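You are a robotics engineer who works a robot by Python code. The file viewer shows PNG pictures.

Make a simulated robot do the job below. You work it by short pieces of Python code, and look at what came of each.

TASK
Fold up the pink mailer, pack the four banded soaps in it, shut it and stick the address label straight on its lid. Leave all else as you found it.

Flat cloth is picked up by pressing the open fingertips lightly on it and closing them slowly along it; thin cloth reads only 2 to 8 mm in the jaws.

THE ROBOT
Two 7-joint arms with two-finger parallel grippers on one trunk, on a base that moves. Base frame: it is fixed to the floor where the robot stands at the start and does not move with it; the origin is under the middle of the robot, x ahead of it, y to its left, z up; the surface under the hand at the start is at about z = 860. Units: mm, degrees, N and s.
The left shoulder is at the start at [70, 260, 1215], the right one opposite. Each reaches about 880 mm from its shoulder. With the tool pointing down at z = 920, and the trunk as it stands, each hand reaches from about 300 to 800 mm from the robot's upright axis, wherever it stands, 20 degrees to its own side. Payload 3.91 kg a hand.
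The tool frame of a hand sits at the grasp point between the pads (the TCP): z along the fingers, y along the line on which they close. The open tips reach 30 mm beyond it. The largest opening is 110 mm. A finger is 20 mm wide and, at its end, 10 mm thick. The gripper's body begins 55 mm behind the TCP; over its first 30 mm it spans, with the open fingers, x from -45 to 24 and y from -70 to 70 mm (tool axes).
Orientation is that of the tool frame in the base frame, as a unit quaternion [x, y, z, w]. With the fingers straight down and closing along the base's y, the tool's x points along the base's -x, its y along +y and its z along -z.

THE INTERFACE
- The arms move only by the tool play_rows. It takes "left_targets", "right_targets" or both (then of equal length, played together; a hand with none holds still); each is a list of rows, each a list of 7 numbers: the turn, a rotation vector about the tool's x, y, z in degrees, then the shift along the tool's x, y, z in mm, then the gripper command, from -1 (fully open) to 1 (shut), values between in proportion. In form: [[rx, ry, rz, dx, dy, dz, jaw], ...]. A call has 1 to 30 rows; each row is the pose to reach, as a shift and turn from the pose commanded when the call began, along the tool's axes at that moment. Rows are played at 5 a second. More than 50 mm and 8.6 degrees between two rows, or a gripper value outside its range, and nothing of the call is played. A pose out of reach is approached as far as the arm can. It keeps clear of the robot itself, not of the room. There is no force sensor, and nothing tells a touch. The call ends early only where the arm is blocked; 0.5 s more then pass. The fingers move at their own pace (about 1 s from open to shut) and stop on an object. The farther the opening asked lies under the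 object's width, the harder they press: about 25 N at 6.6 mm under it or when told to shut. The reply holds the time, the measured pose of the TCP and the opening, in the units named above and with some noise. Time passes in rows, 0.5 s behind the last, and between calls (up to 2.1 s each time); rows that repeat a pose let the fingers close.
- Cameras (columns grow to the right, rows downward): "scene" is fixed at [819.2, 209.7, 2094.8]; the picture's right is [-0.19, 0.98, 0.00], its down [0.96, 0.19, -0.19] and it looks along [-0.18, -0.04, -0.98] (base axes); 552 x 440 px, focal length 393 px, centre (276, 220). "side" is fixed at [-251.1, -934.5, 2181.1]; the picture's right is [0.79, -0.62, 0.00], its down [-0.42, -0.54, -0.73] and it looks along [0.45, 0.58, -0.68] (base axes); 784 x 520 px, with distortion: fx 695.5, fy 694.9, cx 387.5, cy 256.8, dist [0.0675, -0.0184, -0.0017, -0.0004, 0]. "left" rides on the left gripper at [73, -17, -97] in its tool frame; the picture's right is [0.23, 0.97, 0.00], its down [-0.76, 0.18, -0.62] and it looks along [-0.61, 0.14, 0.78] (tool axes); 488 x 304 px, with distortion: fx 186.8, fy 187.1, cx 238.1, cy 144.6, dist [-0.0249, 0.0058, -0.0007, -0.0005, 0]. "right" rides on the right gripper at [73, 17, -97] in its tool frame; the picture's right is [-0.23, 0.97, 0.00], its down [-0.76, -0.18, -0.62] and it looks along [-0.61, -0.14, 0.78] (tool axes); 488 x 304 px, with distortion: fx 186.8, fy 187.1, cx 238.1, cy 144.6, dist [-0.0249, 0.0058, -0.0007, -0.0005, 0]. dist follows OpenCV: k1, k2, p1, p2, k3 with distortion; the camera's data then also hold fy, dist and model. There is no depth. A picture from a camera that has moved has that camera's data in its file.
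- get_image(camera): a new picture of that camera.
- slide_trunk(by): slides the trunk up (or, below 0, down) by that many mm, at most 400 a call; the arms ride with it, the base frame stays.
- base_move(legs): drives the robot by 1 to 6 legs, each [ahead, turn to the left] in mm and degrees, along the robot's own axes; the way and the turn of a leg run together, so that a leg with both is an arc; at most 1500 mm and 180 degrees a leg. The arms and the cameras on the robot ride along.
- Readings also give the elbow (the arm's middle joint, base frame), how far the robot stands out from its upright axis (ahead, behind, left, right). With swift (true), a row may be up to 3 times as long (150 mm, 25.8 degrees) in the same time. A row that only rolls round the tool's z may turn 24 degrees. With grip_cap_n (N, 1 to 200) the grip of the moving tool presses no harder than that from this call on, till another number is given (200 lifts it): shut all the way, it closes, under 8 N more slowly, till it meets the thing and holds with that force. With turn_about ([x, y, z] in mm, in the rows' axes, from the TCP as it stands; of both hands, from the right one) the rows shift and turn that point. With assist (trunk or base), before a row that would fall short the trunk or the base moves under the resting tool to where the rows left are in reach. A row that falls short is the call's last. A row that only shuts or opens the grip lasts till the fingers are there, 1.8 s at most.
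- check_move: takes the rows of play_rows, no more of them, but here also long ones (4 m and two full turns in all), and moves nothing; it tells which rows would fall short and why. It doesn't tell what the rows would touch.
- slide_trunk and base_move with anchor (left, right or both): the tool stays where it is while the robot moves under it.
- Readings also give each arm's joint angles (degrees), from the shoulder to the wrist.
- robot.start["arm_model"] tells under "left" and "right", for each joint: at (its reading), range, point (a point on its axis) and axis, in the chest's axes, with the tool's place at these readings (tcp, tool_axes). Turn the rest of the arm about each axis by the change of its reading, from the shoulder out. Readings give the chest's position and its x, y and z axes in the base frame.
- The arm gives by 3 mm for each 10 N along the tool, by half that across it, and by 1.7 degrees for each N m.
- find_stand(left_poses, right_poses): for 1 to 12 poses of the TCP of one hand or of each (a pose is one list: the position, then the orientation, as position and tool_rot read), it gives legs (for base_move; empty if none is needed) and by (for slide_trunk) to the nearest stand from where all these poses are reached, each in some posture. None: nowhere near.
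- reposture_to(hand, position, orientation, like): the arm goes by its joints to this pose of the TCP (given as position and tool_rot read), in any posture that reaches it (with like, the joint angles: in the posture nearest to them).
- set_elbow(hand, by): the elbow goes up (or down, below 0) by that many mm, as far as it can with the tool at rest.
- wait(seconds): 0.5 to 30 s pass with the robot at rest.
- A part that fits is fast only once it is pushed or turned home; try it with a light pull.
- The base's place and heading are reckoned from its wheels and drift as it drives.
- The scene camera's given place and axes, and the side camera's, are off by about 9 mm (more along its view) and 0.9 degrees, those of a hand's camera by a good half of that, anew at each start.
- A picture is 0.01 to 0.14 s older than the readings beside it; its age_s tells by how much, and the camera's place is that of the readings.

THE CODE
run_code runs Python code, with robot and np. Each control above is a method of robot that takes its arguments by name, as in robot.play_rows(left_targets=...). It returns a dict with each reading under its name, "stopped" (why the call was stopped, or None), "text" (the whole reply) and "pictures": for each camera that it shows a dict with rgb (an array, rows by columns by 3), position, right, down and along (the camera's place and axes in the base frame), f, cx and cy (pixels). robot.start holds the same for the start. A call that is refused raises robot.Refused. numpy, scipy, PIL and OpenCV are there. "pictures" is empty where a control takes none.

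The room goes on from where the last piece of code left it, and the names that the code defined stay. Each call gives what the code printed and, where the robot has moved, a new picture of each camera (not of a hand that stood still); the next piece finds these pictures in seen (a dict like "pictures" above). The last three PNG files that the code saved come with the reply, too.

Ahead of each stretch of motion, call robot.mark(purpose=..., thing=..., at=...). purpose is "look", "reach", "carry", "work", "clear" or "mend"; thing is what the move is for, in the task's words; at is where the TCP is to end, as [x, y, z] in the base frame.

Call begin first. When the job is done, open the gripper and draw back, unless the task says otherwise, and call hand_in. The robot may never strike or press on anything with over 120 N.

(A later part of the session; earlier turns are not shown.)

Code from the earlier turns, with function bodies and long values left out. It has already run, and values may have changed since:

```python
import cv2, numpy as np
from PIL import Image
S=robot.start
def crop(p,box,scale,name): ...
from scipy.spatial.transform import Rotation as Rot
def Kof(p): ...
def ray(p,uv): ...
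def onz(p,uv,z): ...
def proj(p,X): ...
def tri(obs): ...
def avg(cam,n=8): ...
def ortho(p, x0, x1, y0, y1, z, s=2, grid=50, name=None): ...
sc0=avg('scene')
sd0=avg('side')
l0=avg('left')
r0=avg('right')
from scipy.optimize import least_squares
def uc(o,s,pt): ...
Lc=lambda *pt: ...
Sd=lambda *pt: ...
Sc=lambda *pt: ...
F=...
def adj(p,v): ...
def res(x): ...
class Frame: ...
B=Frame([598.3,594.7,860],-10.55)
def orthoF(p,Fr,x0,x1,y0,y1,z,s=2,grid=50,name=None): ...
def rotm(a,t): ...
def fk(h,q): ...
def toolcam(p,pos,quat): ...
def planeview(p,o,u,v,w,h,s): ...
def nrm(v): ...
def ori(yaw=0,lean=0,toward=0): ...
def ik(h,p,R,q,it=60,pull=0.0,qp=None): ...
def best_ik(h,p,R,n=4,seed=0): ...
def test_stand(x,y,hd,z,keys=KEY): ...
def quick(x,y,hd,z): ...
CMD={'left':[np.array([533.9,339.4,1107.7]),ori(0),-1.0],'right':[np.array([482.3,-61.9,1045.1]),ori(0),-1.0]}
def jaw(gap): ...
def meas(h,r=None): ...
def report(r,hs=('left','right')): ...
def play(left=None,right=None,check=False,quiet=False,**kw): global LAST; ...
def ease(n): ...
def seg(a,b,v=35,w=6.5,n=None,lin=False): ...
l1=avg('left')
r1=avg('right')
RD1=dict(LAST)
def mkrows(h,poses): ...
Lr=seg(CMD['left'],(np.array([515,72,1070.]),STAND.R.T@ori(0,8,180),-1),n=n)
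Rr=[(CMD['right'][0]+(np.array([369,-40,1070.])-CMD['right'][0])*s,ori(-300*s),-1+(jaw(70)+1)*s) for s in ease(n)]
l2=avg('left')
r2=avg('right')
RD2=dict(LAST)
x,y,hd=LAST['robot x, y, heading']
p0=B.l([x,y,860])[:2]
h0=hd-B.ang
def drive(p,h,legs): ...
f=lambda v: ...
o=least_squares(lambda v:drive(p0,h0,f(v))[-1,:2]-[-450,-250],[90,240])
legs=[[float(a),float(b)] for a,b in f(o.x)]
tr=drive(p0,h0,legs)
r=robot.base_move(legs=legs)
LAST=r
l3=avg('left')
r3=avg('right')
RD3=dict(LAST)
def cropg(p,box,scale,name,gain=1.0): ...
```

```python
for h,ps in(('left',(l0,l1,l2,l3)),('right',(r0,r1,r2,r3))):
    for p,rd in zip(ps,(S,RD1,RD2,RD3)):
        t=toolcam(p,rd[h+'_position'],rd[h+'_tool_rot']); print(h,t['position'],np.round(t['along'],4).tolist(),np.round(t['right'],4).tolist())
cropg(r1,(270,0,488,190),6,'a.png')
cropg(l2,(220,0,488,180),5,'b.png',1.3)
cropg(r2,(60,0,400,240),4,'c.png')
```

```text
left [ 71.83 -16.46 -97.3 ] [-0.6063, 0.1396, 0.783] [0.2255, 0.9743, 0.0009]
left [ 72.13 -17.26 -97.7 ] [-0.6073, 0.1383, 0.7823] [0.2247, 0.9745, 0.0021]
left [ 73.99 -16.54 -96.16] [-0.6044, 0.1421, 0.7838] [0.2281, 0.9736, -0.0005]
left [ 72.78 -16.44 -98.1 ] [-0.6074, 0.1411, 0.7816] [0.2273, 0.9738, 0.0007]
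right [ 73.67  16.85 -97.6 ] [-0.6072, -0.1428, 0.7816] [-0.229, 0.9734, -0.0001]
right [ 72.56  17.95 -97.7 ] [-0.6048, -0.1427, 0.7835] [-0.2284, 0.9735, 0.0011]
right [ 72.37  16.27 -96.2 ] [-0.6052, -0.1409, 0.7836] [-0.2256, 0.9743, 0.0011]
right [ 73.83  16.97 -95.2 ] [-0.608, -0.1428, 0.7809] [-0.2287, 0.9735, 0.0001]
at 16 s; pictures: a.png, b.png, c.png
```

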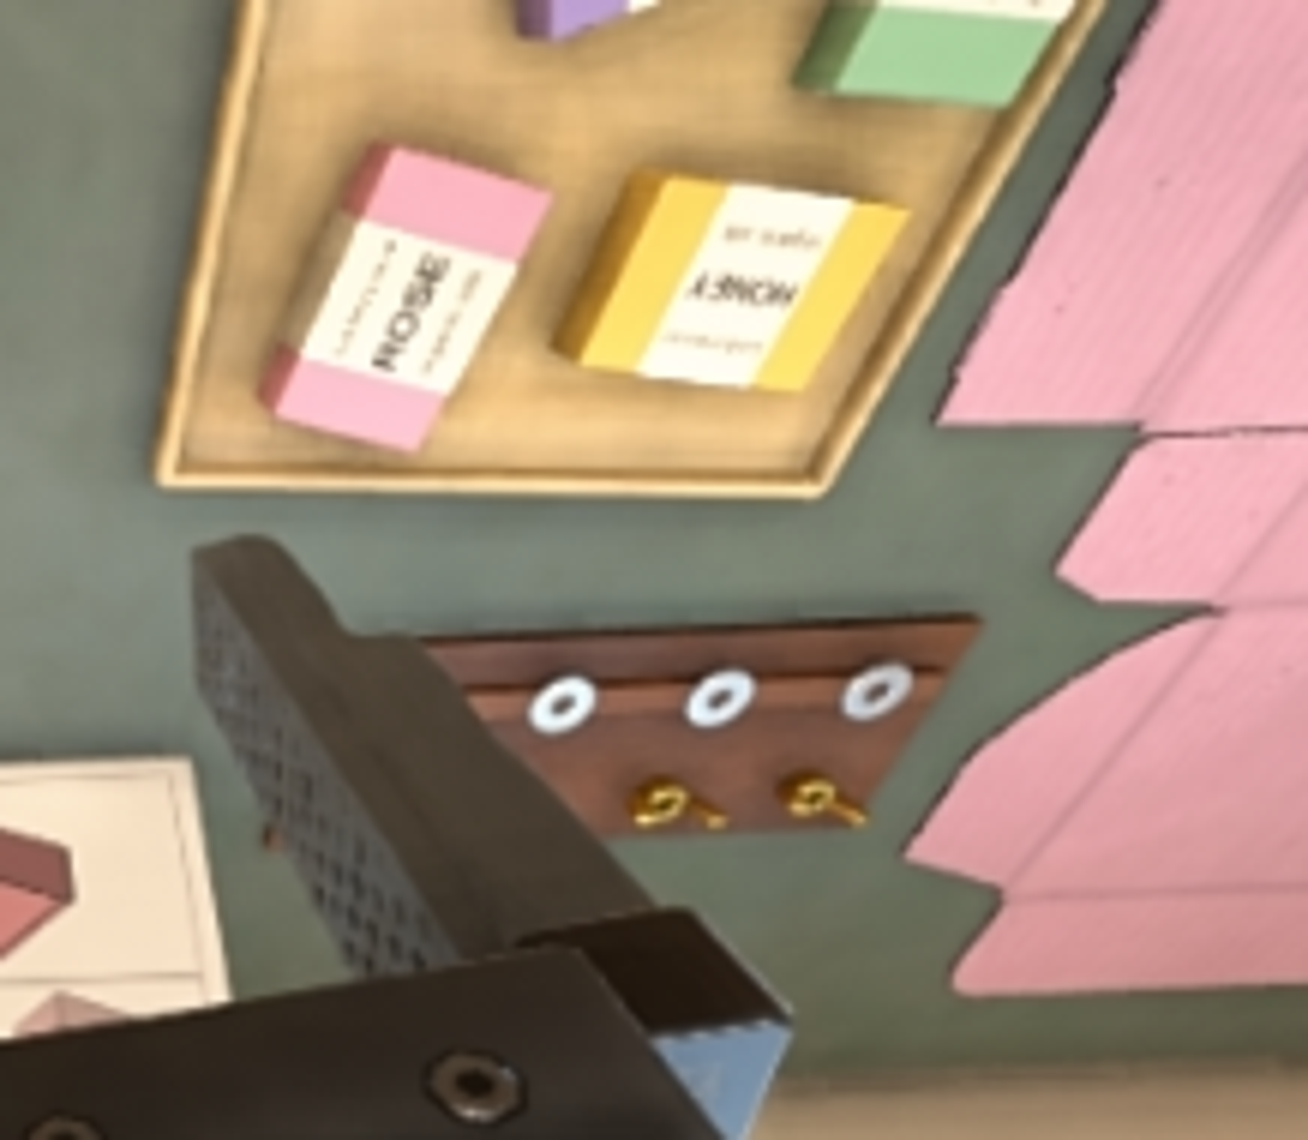

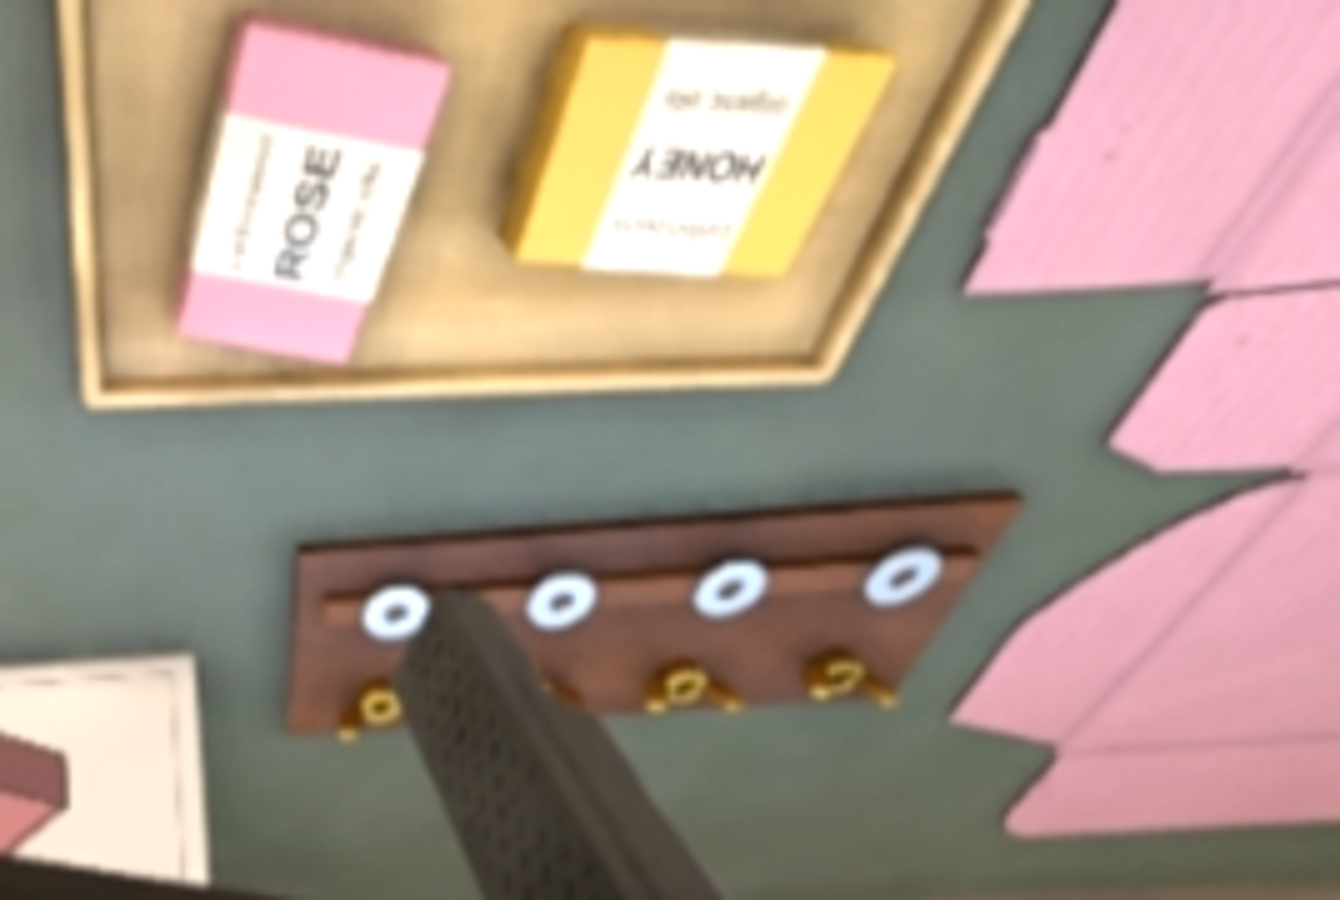

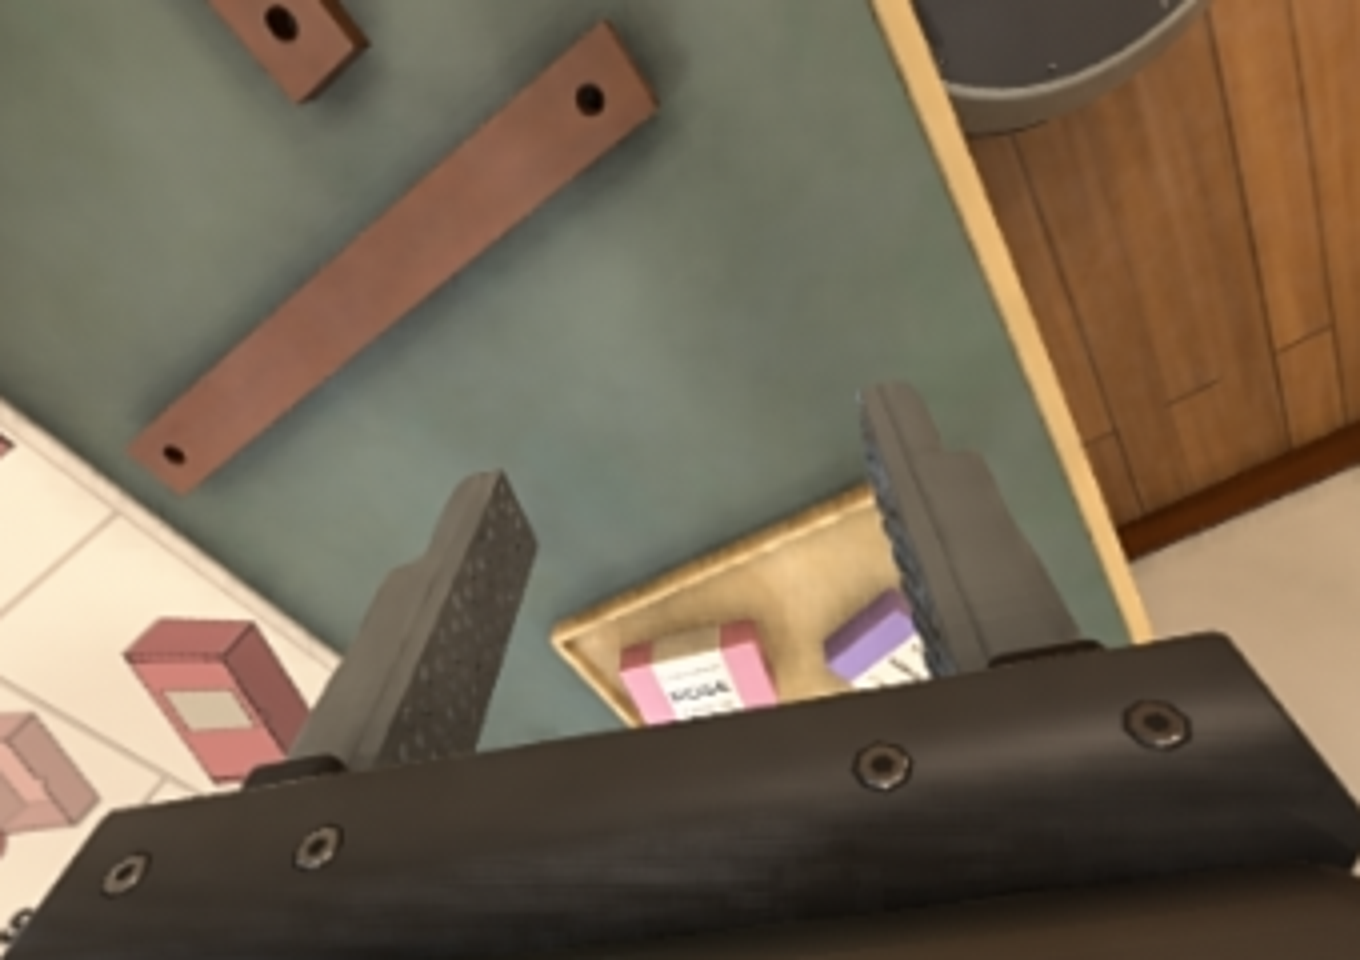

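```python
def mk(o,s): return lambda *pt: uc(o,s,pt)
R3=mk((0,0),4); L3=mk((0,0),4); L1=mk((80,0),4); R1=mk((270,0),6); L2=mk((220,0),5); R2=mk((60,0),4)
OBS={
'r3':dict(sRF=R3(751,229),sRB=R3(564,278),sLF=R3(904,647),sLB=R3(773,668),bRF=R3(839,193),bRB=R3(476,291),bLF=R3(972,642),fR=R3(1022,148),fL=R3(1092,620),earRB=R3(237,129),hR=R3(344,347),d2R=R3(103,235),lidRF=R3(79,418),lidLF=R3(391,722),notch=R3(1042,435)),
'l3':dict(sRB=L3(454,246),sLF=L3(1058,183),sLB=L3(999,371),bRB=L3(464,329),bLF=L3(1107,71),bLB=L3(985,440),iRB=L3(69,234),iLF=L3(1468,208),iLB=L3(1279,482),earRB=L3(324,394),earLB=L3(1088,546),d2L=L3(1011,633),dL=L3(987,686),hL=L3(934,542),w1=L3(214,456),w2=L3(71,429)),
'l1':dict(sRF=L1(877,234),sRB=L1(804,358),sLF=L1(1163,384),sLB=L1(1073,482),bRF=L1(911,163),bRB=L1(768,405),bLF=L1(1213,335),bLB=L1(1044,524),iRF=L1(661,45),iRB=L1(563,302),iLF=L1(1353,431),iLB=L1(1191,579),fR=L1(994,24),fL=L1(1308,230),notch=L1(1153,156),earRB=L1(639,430),hR=L1(727,492),dR=L1(590,585),w1=L1(538,460),w2=L1(448,427),w3=L1(354,392),w4=L1(252,354),
   hon1=L1(348,43),hon2=L1(313,146),hon3=L1(449,229),hon4=L1(491,139),ros2=L1(114,88),ros3=L1(217,157),trBL=L1(492,316),trBR=L1(61,107)),
'r1':dict(iRB=R1(937,424),earRB=R1(1055,573),dR=R1(904,857),w1=R1(878,692),w2=R1(720,698),w3=R1(562,704),hon1=R1(669,176),hon2=R1(579,363),hon3=R1(802,392),hon4=R1(910,209),ros1=R1(396,148),ros2=R1(275,413),ros3=R1(417,452),ros4=R1(553,192),trBL=R1(824,498),trBR=R1(158,489)),
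'l2':dict(iRB=L2(964,294),earRB=L2(1108,441),dR=L2(949,720),w1=L2(903,576),w2=L2(730,588),w3=L2(561,601),w4=L2(396,612),hon1=L2(588,33),hon2=L2(516,262),hon3=L2(783,280),hon4=L2(896,55),ros1=L2(247,23),ros2=L2(179,331),ros3=L2(347,366),ros4=L2(452,68),trBL=L2(832,381),trBR=L2(86,409)),
'r2':dict(ros1=R2(757,642),ros2=R2(621,672),trBR=R2(551,636)),
}
for n,d in F.items():
    for c,uv in d.items(): OBS.setdefault({'l':'l0'}.get(c,c),{})[{'washer':'w1'}.get(n,n)]=uv
VIEW=dict(sc=sc0,sd=sd0,l0=l0,l1=l1,l2=l2,l3=l3,r1=r1,r2=r2,r3=r3)
NEW={'l3','r3'}
# nominal mounts
def mount(h):
    s=-1 if h=='left' else 1
    al=nrm([-0.6064,-s*0.1414,0.7825]); ri=nrm([-s*0.2272,0.9739,0]); ri=nrm(ri-al*(ri@al))
    return np.array([72.9,s*16.8,-97.0]),np.array([ri,np.cross(al,ri),al])
def toolpose(h,p):
    t,M=mount(h); W=np.array([p['right'],p['down'],p['along']])
    R=Rot.from_matrix(W.T@M).as_matrix(); return np.array(p['position'])-R@t,R
def handcam(h,p,v,pose=None):
    t,M=mount(h); o,R=pose or toolpose(h,p); q=dict(p)
    M=Rot.from_rotvec(np.radians(v[3:6])).apply(M)
    q['position']=o+R@(t+v[:3]); q['right'],q['down'],q['along']=M@R.T
    return q
# features fixed on the hands: (hand, tool point, pixel)
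RA=mk((60,60),3.5)
HF=[('right',(10,-55,30),RA(358,219)),('right',(-10,-55,30),RA(396,280)),('right',(10,55,30),R1(192,551)),('right',(-10,55,30),R1(196,686)),
    ('right',(10,-35.1,30),R2(501,469)),('right',(-10,-35.1,30),R2(538,545)),('right',(10,35.1,30),R2(861,393)),
    ('left',(10,55,30),L1(915,473)),('left',(-10,55,30),L1(874,546)),('left',(10,-55,30),L3(659,351)),('left',(-10,-55,30),L3(660,440))]
SCR=[('right',-1,0,R3(366,873)),('right',-1,1,R3(557,847)),('right',1,1,R3(1123,766)),('right',1,0,R3(1397,724)),
     ('left',-1,0,L3(409,691)),('left',-1,1,L3(702,733)),('left',1,1,L3(1306,817)),('left',1,0,(377.3,210.5))]
SYM={'s':(40.7,114.6),'b':(78.5,119),'i':(71,269),'f':(147.5,117.5),'ear':(130,191),'h':(149.5,111),'d':(269,172),'d2':(215,172),'lid':(298,110),'notch':(138,0)}
PM={}
for s,sy in(('R',-1),('L',1)):
    for t,sx in(('F',-1),('B',1)):
        for k in 'sbi': PM[k+s+t]=(k,sx,sy)
    PM['f'+s]=('f',-1,sy); PM['ear'+s+'B']=('ear',1,sy); PM['h'+s]=('h',1,sy); PM['d'+s]=('d',1,sy); PM['d2'+s]=('d2',1,sy); PM['lid'+s+'F']=('lid',1,sy)
PM['notch']=('notch',-1,0)
B0=Frame([598.3,594.7,860],-10.55)
def solve(verbose=True):
    free=sorted({n for v in OBS.values() for n in v if n not in PM})
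    x0={'sc':np.zeros(6),'sd':np.zeros(6),'left':np.zeros(6),'right':np.zeros(6),'Bold':np.array([598.3,594.7,-10.55]),'Bnew':np.array([598.3,594.7,-10.55]),'z':np.array([862.]),'scr':np.array([24,57,33,-60.]),'tip':np.array([10,30.])}
    for k,v in SYM.items(): x0['m_'+k]=np.array(v,float)
    for v in VIEW:
        if v not in('sc','sd'): x0['v_'+v]=np.zeros(6)
    for n in free: x0['p_'+n]=B0.l(tri([(VIEW[v],OBS[v][n]) for v in OBS if n in OBS[v]])[0])
    keys=list(x0); sz=np.cumsum([0]+[len(x0[k]) for k in keys])
    un=lambda x:{k:x[sz[i]:sz[i+1]] for i,k in enumerate(keys)}
    TP={v:toolpose('left' if v[0]=='l' else 'right',VIEW[v]) for v in VIEW if v not in('sc','sd')}
    def res(x,pr=False):
        u=un(x); r=[]
        for v,p in VIEW.items():
            b=u['Bnew' if v in NEW else 'Bold']; Fr=Frame([b[0],b[1],u['z'][0]-2],b[2])
            if v in('sc','sd'): q=adj(p,u[v])
            else:
                h='left' if v[0]=='l' else 'right'; q=adj(handcam(h,p,u[h],TP[v]),u['v_'+v]); r+=[u['v_'+v][:3]/0.5,u['v_'+v][3:]/0.08]
            Xs=[[u['m_'+PM[n][0]][0]*PM[n][1],u['m_'+PM[n][0]][1]*PM[n][2],2] if n in PM else u['p_'+n] for n in OBS[v]]
            e=proj(q,Fr.w(Xs))-np.array(list(OBS[v].values())); r.append(e.ravel()/0.4)
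            if pr: print(v,'rms %.2f'%np.sqrt((e**2).mean()),[(n,np.round(a,1).tolist()) for n,a in zip(OBS[v],e) if np.abs(a).max()>0.9])
        qs={h:handcam(h,l0,u[h],(np.zeros(3),np.eye(3))) for h in('left','right')}
        e=[proj(qs[h],[np.sign(t[0])*u['tip'][0],t[1],u['tip'][1]])[0]-uv for h,t,uv in HF]+[proj(qs[h],[u['scr'][0],s*u['scr'][1+i],u['scr'][3]])[0]-uv for h,s,i,uv in SCR]
        if pr: print(np.array(e).T)
        r.append(np.ravel(e)/0.4); r.append((u['tip']-[10,30])/0.4); r.append((u['scr']-x0['scr'])/[2,20,20,20])
        for c in('sc','sd'): r+=[u[c][:3]/6,u[c][3:]/0.55]
        for c in('left','right'): r+=[u[c][:3]/3.5,u[c][3:]/0.35]
        r.append((u['z']-862)/3); r.append([u['m_notch'][1]])
        return np.concatenate(r)
    o=least_squares(res,np.concatenate([x0[k] for k in keys]),loss='soft_l1',f_scale=2); u=un(o.x); res(o.x,True)
    sd=un(np.sqrt(np.diag(np.linalg.pinv(o.jac.T@o.jac))))
    if verbose:
        for k in keys: print(k,u[k],'+-',sd[k])
    return u
U=solve()
```

```text
sc rms 0.33 []
sd rms 0.27 []
l0 rms 0.39 [('notch', [-1.9, -0.8])]
l1 rms 0.28 [('notch', [-0.9, -0.5]), ('ros2', [0.2, -1.0])]
l2 rms 0.21 []
l3 rms 0.56 [('iRB', [0.0, -0.9]), ('iLB', [-1.7, 2.1])]
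r1 rms 0.20 []
r2 rms 0.27 []
r3 rms 0.31 []
[[ 0.38 -0.21  0.27  0.36  0.29 -0.08 -0.65 -0.47  0.04  0.08  0.   -0.05  0.18 -0.02 -0.12 -0.14 -0.05  0.18 -0.01]
 [-0.02  0.42 -0.03 -0.29  0.22 -0.2  -0.46 -0.23  0.18  0.05  0.9  -0.04 -0.1   0.02  0.21  0.    0.11 -0.16 -0.11]]
sc [ 4.49  2.27 -2.3  -0.45  0.21 -0.22] +- [5.09 4.61 3.45 0.22 0.23 0.13]
sd [ 5.59  6.82 -3.13 -0.1   0.74 -0.24] +- [4.8  4.28 5.07 0.13 0.15 0.12]
left [-4.49 -0.03 -1.53 -0.47  0.63  0.05] +- [0.29 0.18 0.48 0.06 0.1  0.08]
right [-1.06  6.7  -1.38  0.18  0.02  0.54] +- [0.29 0.25 0.49 0.07 0.1  0.08]
Bold [598.55 594.41 -10.72] +- [0.89 0.97 0.1 ]
Bnew [589.94 598.62 -10.79] +- [0.64 0.55 0.1 ]
z [859.91] +- [0.92]
scr [ 22.27  45.43  24.97 -61.71] +- [0.38 0.33 0.19 0.52]
tip [ 9.27 30.  ] +- [0.12 0.39]
m_s [ 40.46 114.2 ] +- [0.21 0.32]
m_b [ 78.2  118.42] +- [0.26 0.34]
m_i [ 70.74 267.74] +- [0.26 0.64]
m_f [146.97 117.79] +- [0.43 0.43]
m_ear [129.36 190.08] +- [0.47 0.54]
m_h [149.46 110.53] +- [0.61 0.54]
m_d [268.52 171.72] +- [0.83 0.69]
m_d2 [211.94 171.39] +- [0.97 0.65]
m_lid [297.71 109.02] +- [1.1  0.66]
m_notch [136.94   0.  ] +- [0.57 1.  ]
v_l0 [-0.34  0.01  0.05  0.02  0.04 -0.01] +- [0.46 0.43 0.42 0.06 0.07 0.06]
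v_l1 [-0.31  0.19 -0.23  0.03  0.06  0.03] +- [0.46 0.44 0.44 0.06 0.07 0.06]
v_l2 [ 0.31  0.21 -0.01  0.01 -0.02 -0.04] +- [0.43 0.42 0.44 0.07 0.07 0.07]
v_l3 [ 0.06  0.14 -0.21  0.03  0.02 -0.  ] +- [0.45 0.47 0.42 0.07 0.07 0.07]
v_r1 [ 0.02 -0.23 -0.01 -0.02 -0.02 -0.04] +- [0.44 0.47 0.47 0.07 0.07 0.07]
v_r2 [ 0.24 -0.23  0.03 -0.03 -0.04 -0.04] +- [0.48 0.48 0.48 0.08 0.07 0.08]
v_r3 [-0.06 -0.14  0.52  0.01 -0.01  0.  ] +- [0.45 0.47 0.48 0.07 0.07 0.07]
p_hon1 [ -11.93 -407.78   22.03] +- [0.52 0.97 1.3 ]
p_hon2 [  39.76 -415.56   23.53] +- [0.61 0.98 1.29]
p_hon3 [  51.11 -340.16   25.16] +- [0.63 1.05 1.29]
p_hon4 [  -0.28 -332.01   22.83] +- [0.48 1.01 1.23]
p_ros1 [ -23.08 -491.01   25.75] +- [0.67 1.15 1.82]
p_ros2 [  50.9  -510.39   24.02] +- [0.77 1.03 1.26]
p_ros3 [  65.12 -460.64   24.53] +- [0.73 1.   1.37]
p_ros4 [  -8.83 -440.69   23.95] +- [0.8  1.5  3.01]
p_trBL [  91.11 -304.17   12.92] +- [0.76 1.13 1.4 ]
p_trBR [  77.44 -542.18   11.4 ] +- [0.82 1.07 1.32]
p_w1 [ 170.31 -246.71   16.63] +- [0.6  0.67 0.62]
p_w2 [ 170.21 -308.77   16.29] +- [0.65 0.77 0.65]
p_w3 [ 170.73 -370.54   16.1 ] +- [1.11 1.08 1.47]
p_w4 [ 169.98 -432.76   16.97] +- [1.51 1.08 1.99]
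at 16 s; pictures: none, as the robot has not moved
```

```python
B=Frame([U['Bnew'][0],U['Bnew'][1],858.5],U['Bnew'][2])
BOLD=Frame([U['Bold'][0],U['Bold'][1],858.5],U['Bold'][2])
def tobox(p,Fr):
    q=dict(p); q['position']=Fr.l(p['position'])
    for k in('right','down','along'): q[k]=np.array(p[k])@Fr.R
    return q
def cam(name,p=None,n=4):
    """calibrated picture, in the box frame"""
    p=p or avg(name,n)
    if name=='scene': return tobox(adj(p,U['sc']),BOLD)
    if name=='side': return tobox(adj(p,U['sd']),BOLD)
    return tobox(handcam(name,p,U[name]),B)
def at(pt,R,gap,tp=(0,0,30)):
    """pose in base frame that puts tool point tp at box point pt"""
    return (B.w(np.array(pt,float)-R@np.array(tp,float)),B.R@R,jaw(gap) if gap>=0 else 1.0)
dh=19.8-0.2
for h,p in(('left',l3),('right',r3)):
    pm,Rm=meas(h); pc,Rc=toolpose(h,p); Re=rotm([0,0,1],np.radians(dh))@CMD[h][1]
    pe=np.array([99.8,438.4,0])+rotm([0,0,1],np.radians(dh))@(CMD[h][0]-[-1.3,-3.2,0])
    print(h,pm,pc,pe,np.degrees(Rot.from_matrix(Rm@Re.T).as_rotvec()),np.degrees(Rot.from_matrix(Rc@Re.T).as_rotvec()))
    CMD[h][0]=(pm+pc+pe)/3; CMD[h][1]=Re
RH=ori(0,8,180); RF=ori(90,3.5,180)
Lt=at((-25,70,12),RH,110); Rt=at((-153,-75,12),RF,70,(0,35,30))
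Lr=seg(CMD['left'],Lt,n=7); Rr=seg(CMD['right'],Rt,n=7)
play(Lr,Rr,check=True)
robot.mark(purpose='reach',thing='pink mailer front wall',at=Rt[0].tolist())
r=play(Lr,Rr)
```

```text
left [ 561.   682.6 1070.6] [ 561.14  682.91 1071.82] [ 560.96  682.44 1070.  ] [0.03 0.06 0.17] [-0.01 -0.02  0.18]
right [ 461.1  526.6 1071.6] [ 460.99  525.88 1069.98] [ 460.99  527.95 1070.  ] [-0.1  -0.23  0.42] [ 0.02 -0.3   0.33]
every row is in reach
t 18.1 stopped None chest z 1329.8
left box [-29.26  71.06  41.8 ] err [-0.09  1.06  0.09] rot [ 0.06  0.06 -0.02] gap 110.0 
    q [87.1, 4.8, -122.9, 86.4, -51.9, -7.0, 141.1] elbow [-201.  208.  435.]
right box [-120.54  -76.02   43.6 ] err [-0.65 -1.02 -0.48] rot [ 0.17 -0.23  0.48] gap 70.4 
    q [85.1, -5.0, -121.1, 107.1, -64.5, -15.8, 141.0] elbow [  33. -195.  423.]
at 18 s; pictures: scene, right, left, side
```

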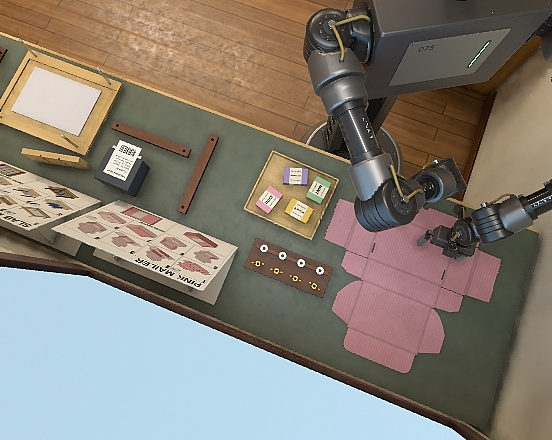

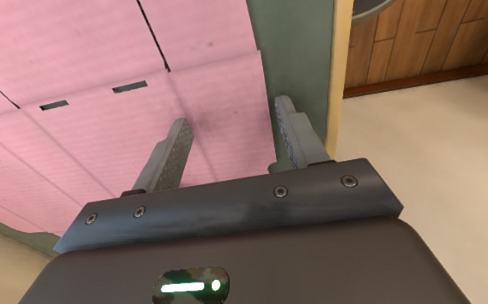

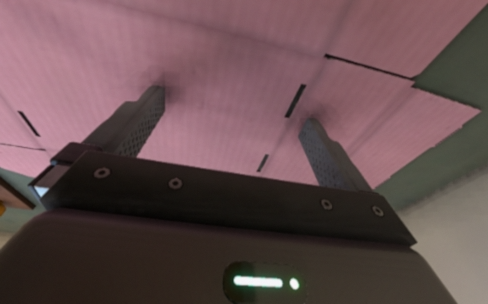

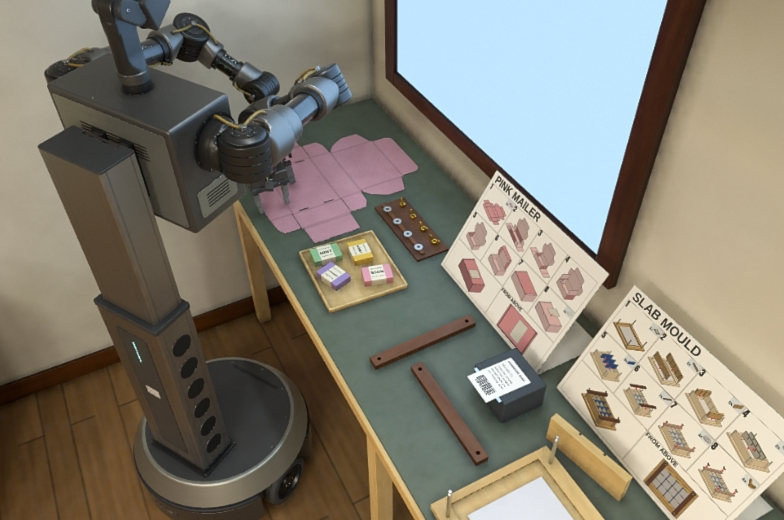

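```python
def Hm(pt,ax,ang):
    R=rotm(ax,np.radians(ang)); T=np.eye(4); T[:3,:3]=R; T[:3,3]=np.array(pt)-R@np.array(pt); return T
ZT=1.5; ZH=1.0
DX=76.7; SY=120.6; EY=117.8; LX=148.6; TX=297.7; DY=110.2; Y1=191.8; Y2=198.6
ANG0=dict(front=0,back=0,lid=0,tuck=0,eFR=0,eFL=0,eBR=0,eBL=0,dR=0,dL=0,oR=0,oL=0,iR=0,iL=0,x=0,y=0,yaw=0)
def panels(a):
    a={**ANG0,**a}; T={}; Pn={}
    T['base']=Hm([0,0,0],[0,0,1],a['yaw']); T['base'][:2,3]=a['x'],a['y']
    Pn['base']=[(-DX,-SY),(DX,-SY),(DX,SY),(-DX,SY)]
    T['front']=T['base']@Hm([-DX,0,ZH],[0,1,0],a['front']); Pn['front']=[(-DX,-EY),(-147,-EY),(-147,EY),(-DX,EY)]
    T['back']=T['base']@Hm([DX,0,ZH],[0,-1,0],a['back']); Pn['back']=[(DX,-EY),(LX,-EY),(LX,EY),(DX,EY)]
    T['lid']=T['back']@Hm([LX,0,ZH],[0,-1,0],a['lid']); Pn['lid']=[(LX,-DY),(TX,-DY),(TX,DY),(LX,DY)]
    T['tuck']=T['lid']@Hm([TX,0,ZH],[0,-1,0],a['tuck']); Pn['tuck']=[(TX,-106.5),(345,-104.5),(358,-99),(363.5,-86),(363.5,86),(358,99),(345,104.5),(TX,106.5)]
    for s,g in(('R',-1),('L',1)):
        for f,k,w in(('F',-1,'front'),('B',1,'back')):
            n='e'+f+s; T[n]=T[w]@Hm([0,g*EY,ZH],[g,0,0],a[n]); Pn[n]=[(k*x,g*y) for x,y in[(79.2,EY),(79.2,186),(83,190),(129.4,190),(142,163),(145,EY)]]
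            n='slot'+f+s; T[n]=T['base']; Pn[n]=[(k*x,g*y) for x,y in[(25,112.3),(56,112.3),(56,116.1),(25,116.1)]]
        n='d'+s; T[n]=T['lid']@Hm([0,g*DY,ZH],[g,0,0],a[n]); Pn[n]=[(x,g*y) for x,y in[(150.5,DY),(153,123),(160,137),(174,151),(212,171.5),(268.5,171.5),(291,DY)]]
        n='o'+s; T[n]=T['base']@Hm([0,g*SY,ZH],[g,0,0],a[n]); Pn[n]=[(-77.3,g*SY),(-77.3,g*Y1),(77.3,g*Y1),(77.3,g*SY)]
        a1=a.get('s'+s,a['i'+s]/2)
        T['s'+s]=T[n]@Hm([0,g*Y1,ZH],[g,0,0],a1); Pn['s'+s]=[(-74.5,g*Y1),(-74.5,g*Y2),(74.5,g*Y2),(74.5,g*Y1)]
        n='i'+s; T[n]=T['s'+s]@Hm([0,g*Y2,ZH],[g,0,0],a[n]-a1); Pn[n]=[(x,g*y) for x,y in[(-74.3,Y2),(-70.8,267.8),(-55,267.8),(-53,270),(-28,270),(-26,267.8),(26,267.8),(28,270),(53,270),(55,267.8),(70.8,267.8),(74.3,Y2)]]
    return T,{n:(np.c_[np.array(Pn[n],float),np.full(len(Pn[n]),ZT),np.ones(len(Pn[n]))]@T[n].T)[:,:3] for n in Pn}
def show(p,name,a=None,box=None,s=3,gain=1.0,only=None,pts=None,polys=None):
    Hh,Ww=p['rgb'].shape[:2]; box=box or (0,0,Ww,Hh)
    im=np.clip(p['rgb'].astype(float)*gain,0,255).astype(np.uint8)
    im=np.array(Image.fromarray(im).crop(box).resize((int((box[2]-box[0])*s),int((box[3]-box[1])*s)),Image.BICUBIC))
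    tp=lambda X:(proj(p,X)+.5-box[:2])*s-.5
    PP=[P for n,P in panels(a)[1].items() if not only or n in only] if a is not None else []
    for P in PP+[np.array(q,float) for q in (polys or [])]:
        for i in range(len(P)):
            L=np.linalg.norm(P[i]-P[i-1]); X=np.linspace(P[i-1],P[i],max(2,int(L/3)))
            for u,v in tp(X):
                if 0<=u<im.shape[1] and 0<=v<im.shape[0]: cv2.circle(im,(int(round(u)),int(round(v))),1,(0,60,255),-1)
    if pts is not None:
        for u,v in tp(pts): cv2.drawMarker(im,(int(u),int(v)),(255,255,0),cv2.MARKER_CROSS,12,1)
    if name: Image.fromarray(im).save(name)
    return im
r4=avg('right'); l4=avg('left')
show(cam('right',r4),'a.png',{},(0,0,360,230),4)
show(cam('left',l4),'b.png',{},(0,0,488,220),3,1.3)
for h,p in(('left',l4),('right',r4)):
    pc,Rc=toolpose(h,p); print(h,(pc-CMD[h][0])@B.R,np.degrees(Rot.from_matrix(Rc@CMD[h][1].T).as_rotvec())@B.R)
```

```text
left [-0.42  0.79  1.08] [-0.05  0.06  0.06]
right [-0.93 -1.23 -0.35] [ 0.27 -0.21  0.49]
at 18 s; pictures: a.png, b.png
```

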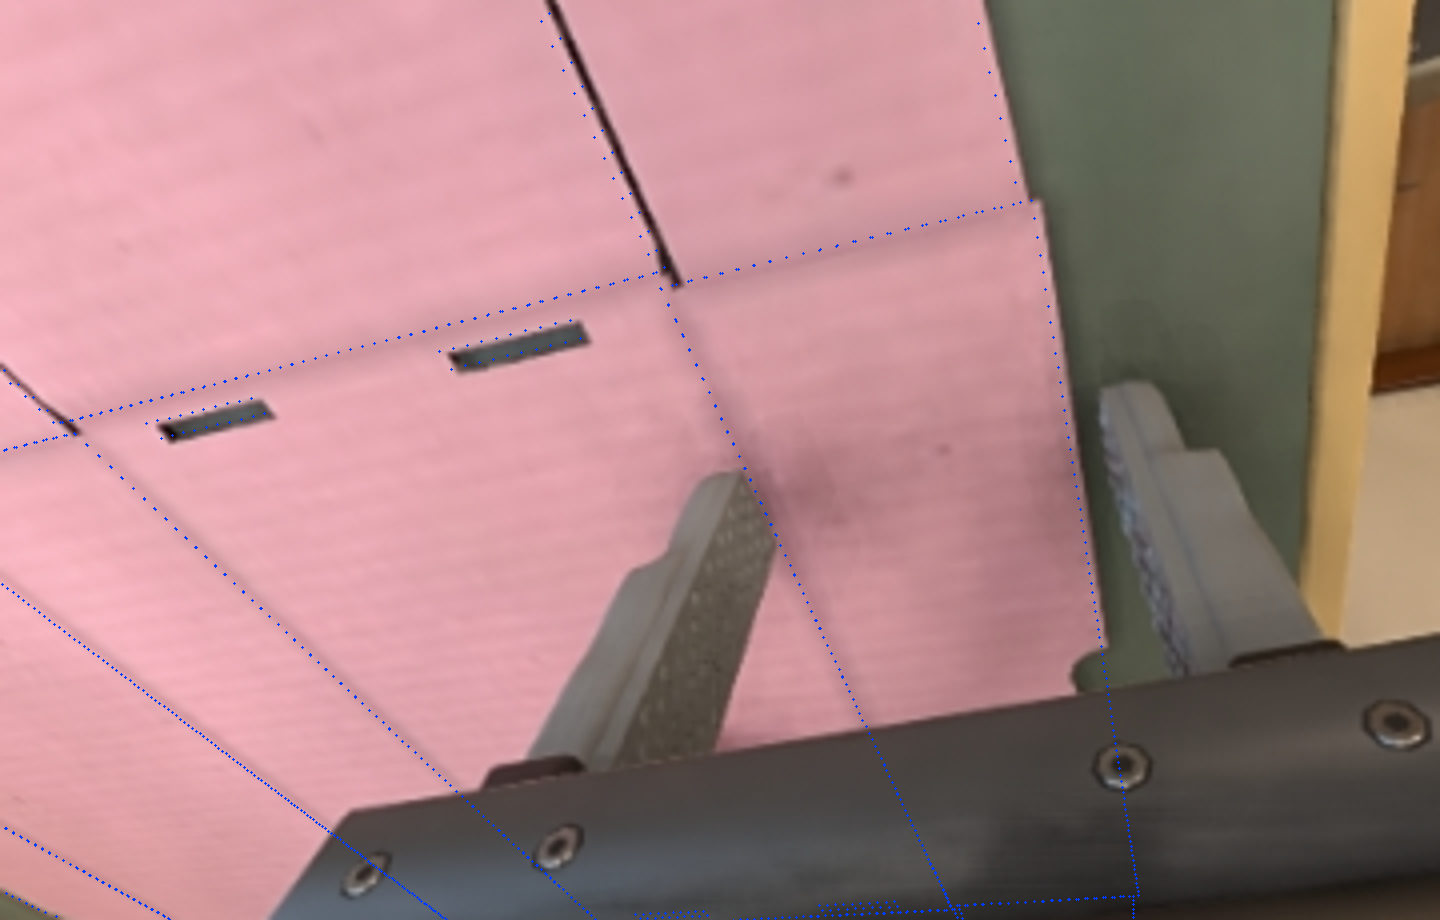

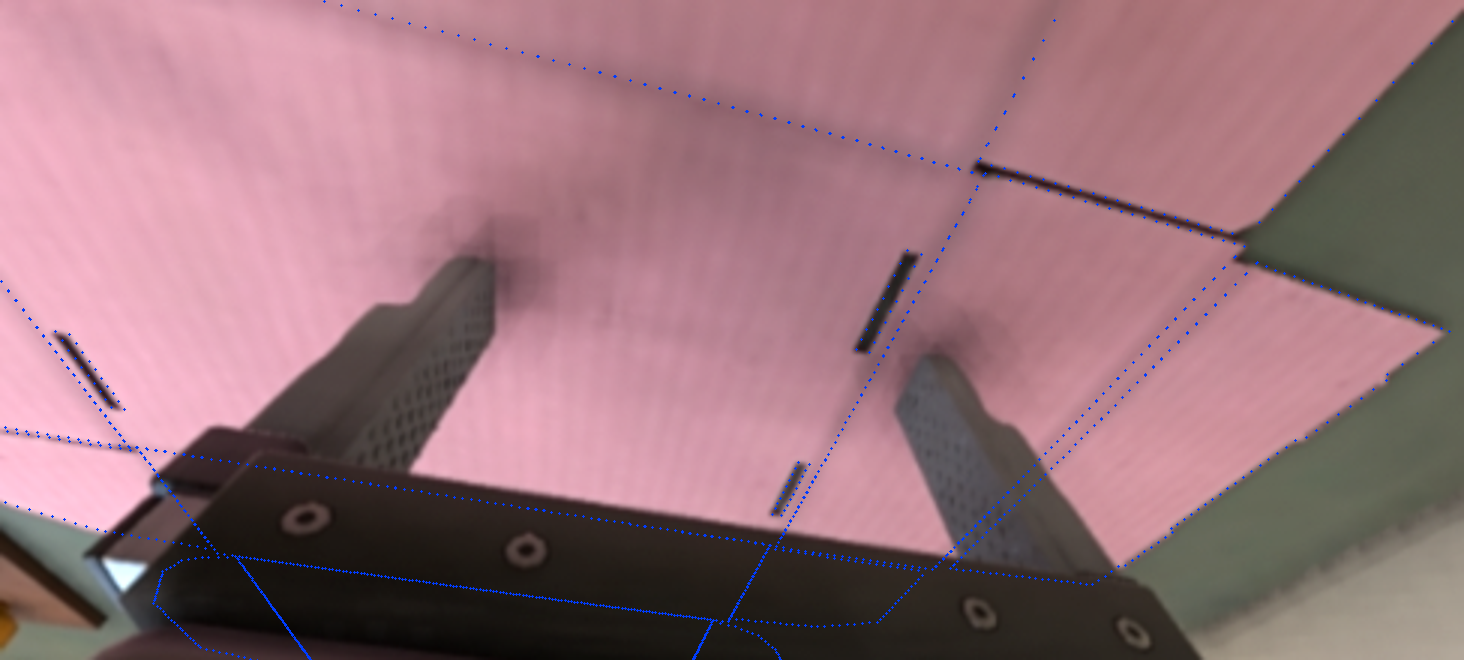

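```python
L4=mk((0,0),3)
OBS['r4']=dict(sRF=R3(520,347),sRB=R3(216,421),bRF=R3(679,286),bRB=R3(79,433),fR=R3(1041,200))
OBS['l4']=dict(sLF=L4(886,302),sLB=L4(788,489),sRB=L4(87,370),bLF=L4(977,165),iLF=L4(1445,329))
OBS['l3'].pop('iLB'); OBS['l0'].pop('notch')
VIEW.update(r4=r4,l4=l4); NEW|={'r4','l4'}
U=solve(False)
for k in U:
    if k[:2] not in('p_',): print(k,U[k])
```

```text
sc rms 0.34 [('fL', [1.0, 0.3])]
sd rms 0.26 []
l0 rms 0.17 []
l1 rms 0.29 [('notch', [-1.0, -0.5]), ('ros2', [0.2, -1.0])]
l2 rms 0.21 []
l3 rms 0.30 [('iRB', [0.1, -1.0])]
r1 rms 0.20 []
r2 rms 0.26 []
r3 rms 0.31 []
r4 rms 0.18 []
l4 rms 0.16 []
[[ 0.43 -0.17  0.23  0.34  0.32 -0.05 -0.68 -0.58 -0.06  0.06 -0.04 -0.    0.2  -0.02 -0.15 -0.16 -0.03  0.22 -0.  ]
 [ 0.02  0.45 -0.08 -0.35  0.24 -0.18 -0.49 -0.17  0.24  0.09  0.94  0.06 -0.03 -0.02  0.13 -0.03  0.09 -0.16 -0.1 ]]
sc [ 4.63  2.77 -2.83 -0.46  0.22 -0.17]
sd [ 5.81  7.13 -3.17 -0.12  0.73 -0.22]
left [-4.62 -0.05 -1.66 -0.48  0.72  0.02]
right [-1.14  6.69 -1.5   0.16  0.07  0.58]
Bold [598.   594.36 -10.7 ]
Bnew [589.3  598.89 -10.87]
z [859.75]
scr [ 22.26  45.38  24.95 -61.82]
tip [ 9.27 30.  ]
m_s [ 40.53 114.17]
m_b [ 78.2  118.32]
m_i [ 70.94 267.5 ]
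m_f [146.98 118.05]
m_ear [129.41 190.01]
m_h [149.37 110.51]
m_d [268.39 171.86]
m_d2 [211.67 171.34]
m_lid [297.38 108.89]
m_notch [136.82   0.  ]
v_l0 [-0.32  0.05  0.09  0.01  0.06 -0.02]
v_l1 [-0.25  0.19 -0.3   0.01  0.05  0.03]
v_l2 [ 0.33  0.11 -0.06 -0.01 -0.02 -0.05]
v_l3 [-0.14  0.2  -0.24  0.03  0.04 -0.02]
v_r1 [-0.02 -0.25 -0.05 -0.03 -0.01 -0.02]
v_r2 [ 0.2  -0.16  0.04 -0.02 -0.03 -0.03]
v_r3 [-0.38  0.08  0.45  0.05  0.04  0.  ]
v_r4 [ 0.57 -0.63  0.23 -0.03 -0.03 -0.07]
v_l4 [-0.    0.26 -0.03  0.06  0.    0.06]
at 18 s; pictures: none, as the robot has not moved
```

```python
B=Frame([U['Bnew'][0],U['Bnew'][1],858.2],U['Bnew'][2]); BOLD=Frame([U['Bold'][0],U['Bold'][1],858.2],U['Bold'][2])
def rebias(h,dp,dr=(0,0,0)):
    CMD[h][0]=CMD[h][0]+B.v(dp); CMD[h][1]=Rot.from_rotvec(np.radians(B.v(dr))).as_matrix()@CMD[h][1]
rebias('right',(-0.5,-1.1,-0.3),(0.15,-0.23,0.43)); rebias('left',(-0.2,0.8,0.6),(0,0.05,0.06))
def camerr(h,p=None):
    p=p or robot.get_image(camera=h)['pictures'][h]
    pc,Rc=toolpose(h,p); print(h,'camerr',(pc-CMD[h][0])@B.R,np.degrees(Rot.from_matrix(Rc@CMD[h][1].T).as_rotvec())@B.R)
Lt=at((-25,70,-2.4),RH,110); Rt=at((-151,-75,-0.7),RF,70,(0,35,30))
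robot.mark(purpose='reach',thing='pink mailer front wall',at=Rt[0].tolist())
r=play(seg(CMD['left'],Lt,n=4),seg(CMD['right'],Rt,n=4))
camerr('left');camerr('right')
show(cam('right'),'a.png',{},(180,20,360,200),6)
```

```text
t 19.3 stopped None chest z 1333.4
left box [-28.4   69.91  35.4 ] err [ 0.78 -0.09  8.09] rot [ 0.07 -0.06  0.06] gap 110.0 
    q [83.9, 5.6, -119.6, 84.0, -54.0, -9.0, 137.9] elbow [-206.  212.  420.]
right box [-118.61  -75.42   34.8 ] err [-0.71 -0.42  3.42] rot [-0.18  0.23  0.07] gap 69.6 
    q [83.4, -5.1, -121.9, 104.0, -63.6, -15.5, 138.9] elbow [  32. -193.  415.]
left camerr [0.8  0.53 9.4 ] [ 0.05 -0.14  0.09]
right camerr [-1.29 -0.64  4.2 ] [-0.26  0.25  0.04]
at 19 s; pictures: scene, right, left, side, a.png
```

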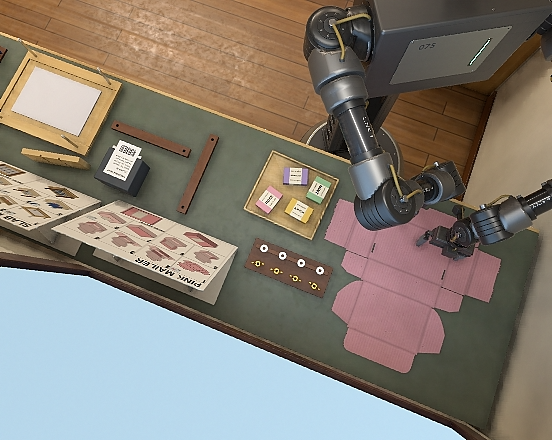

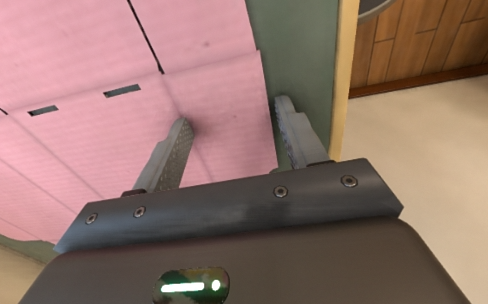

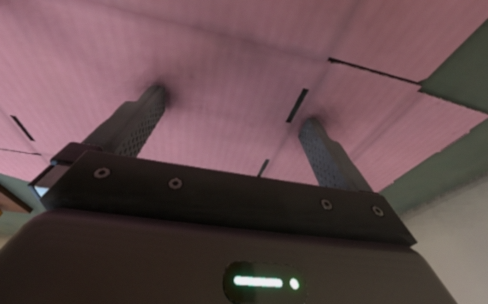

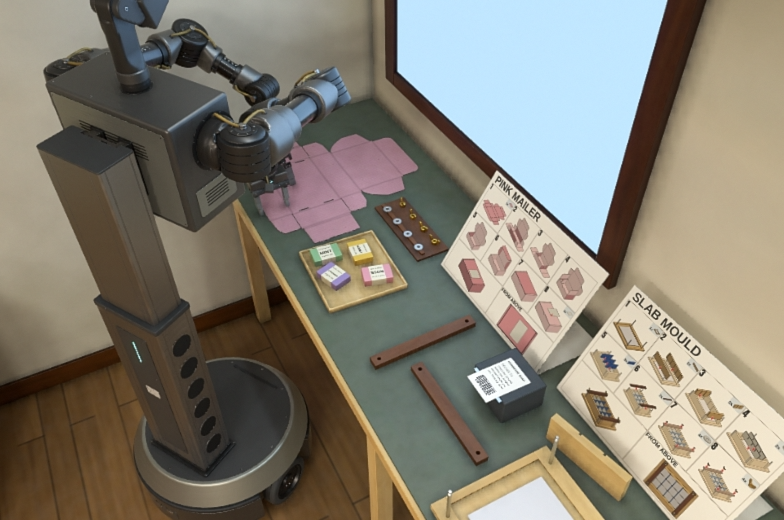

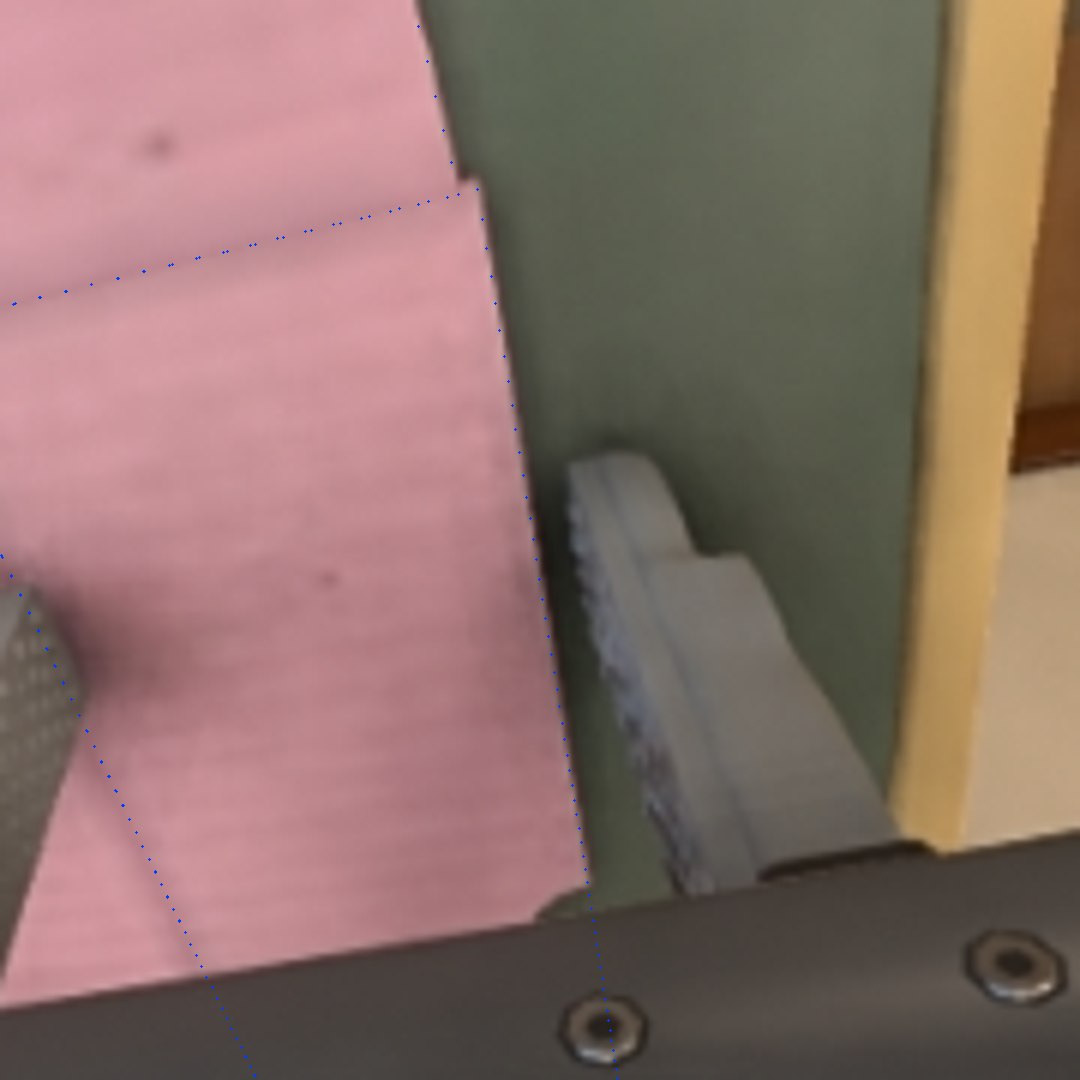

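```python
print(LAST['text'])
r5=avg('right'); l5=avg('left')
show(cam('right',r5),'a.png',{},(0,0,360,230),4)
show(cam('left',l5),'b.png',{},(0,0,488,220),3,1.3)
```

```text
time: 19.3
left_position: [574.6, 672.9, 893.6]
left_tool_rot: [0.094, 0.993, -0.006, 0.07]
left_finger_gap: 110.0
left_joint angles: [83.9, 5.6, -119.6, 84.0, -54.0, -9.0, 137.9]
left_elbow: [427.3, 846.2, 1277.7]
right_position: [458.6, 547.2, 893.0]
right_tool_rot: [-0.637, 0.77, -0.023, 0.017]
right_finger_gap: 69.6
right_joint angles: [83.4, -5.1, -121.9, 104.0, -63.6, -15.5, 138.9]
right_elbow: [583.8, 403.0, 1272.9]
left joints allow a turn about the tool's z of: [320.0, -40.0]
right joints allow a turn about the tool's z of: [30.0, -320.0]
trunk travel left (down, up): [-841.0, 99.0]
robot x, y, heading: [99.8, 438.4, 19.8]
stands out: [571.0, 284.0, 345.0, 323.0]
chest position: [96.8, 439.1, 1333.4]
chest axes: [[0.9401, 0.341, 0.0019], [-0.341, 0.9401, -0.0002], [-0.0019, -0.0005, 1.0]]
at 19 s; pictures: a.png, b.png
```

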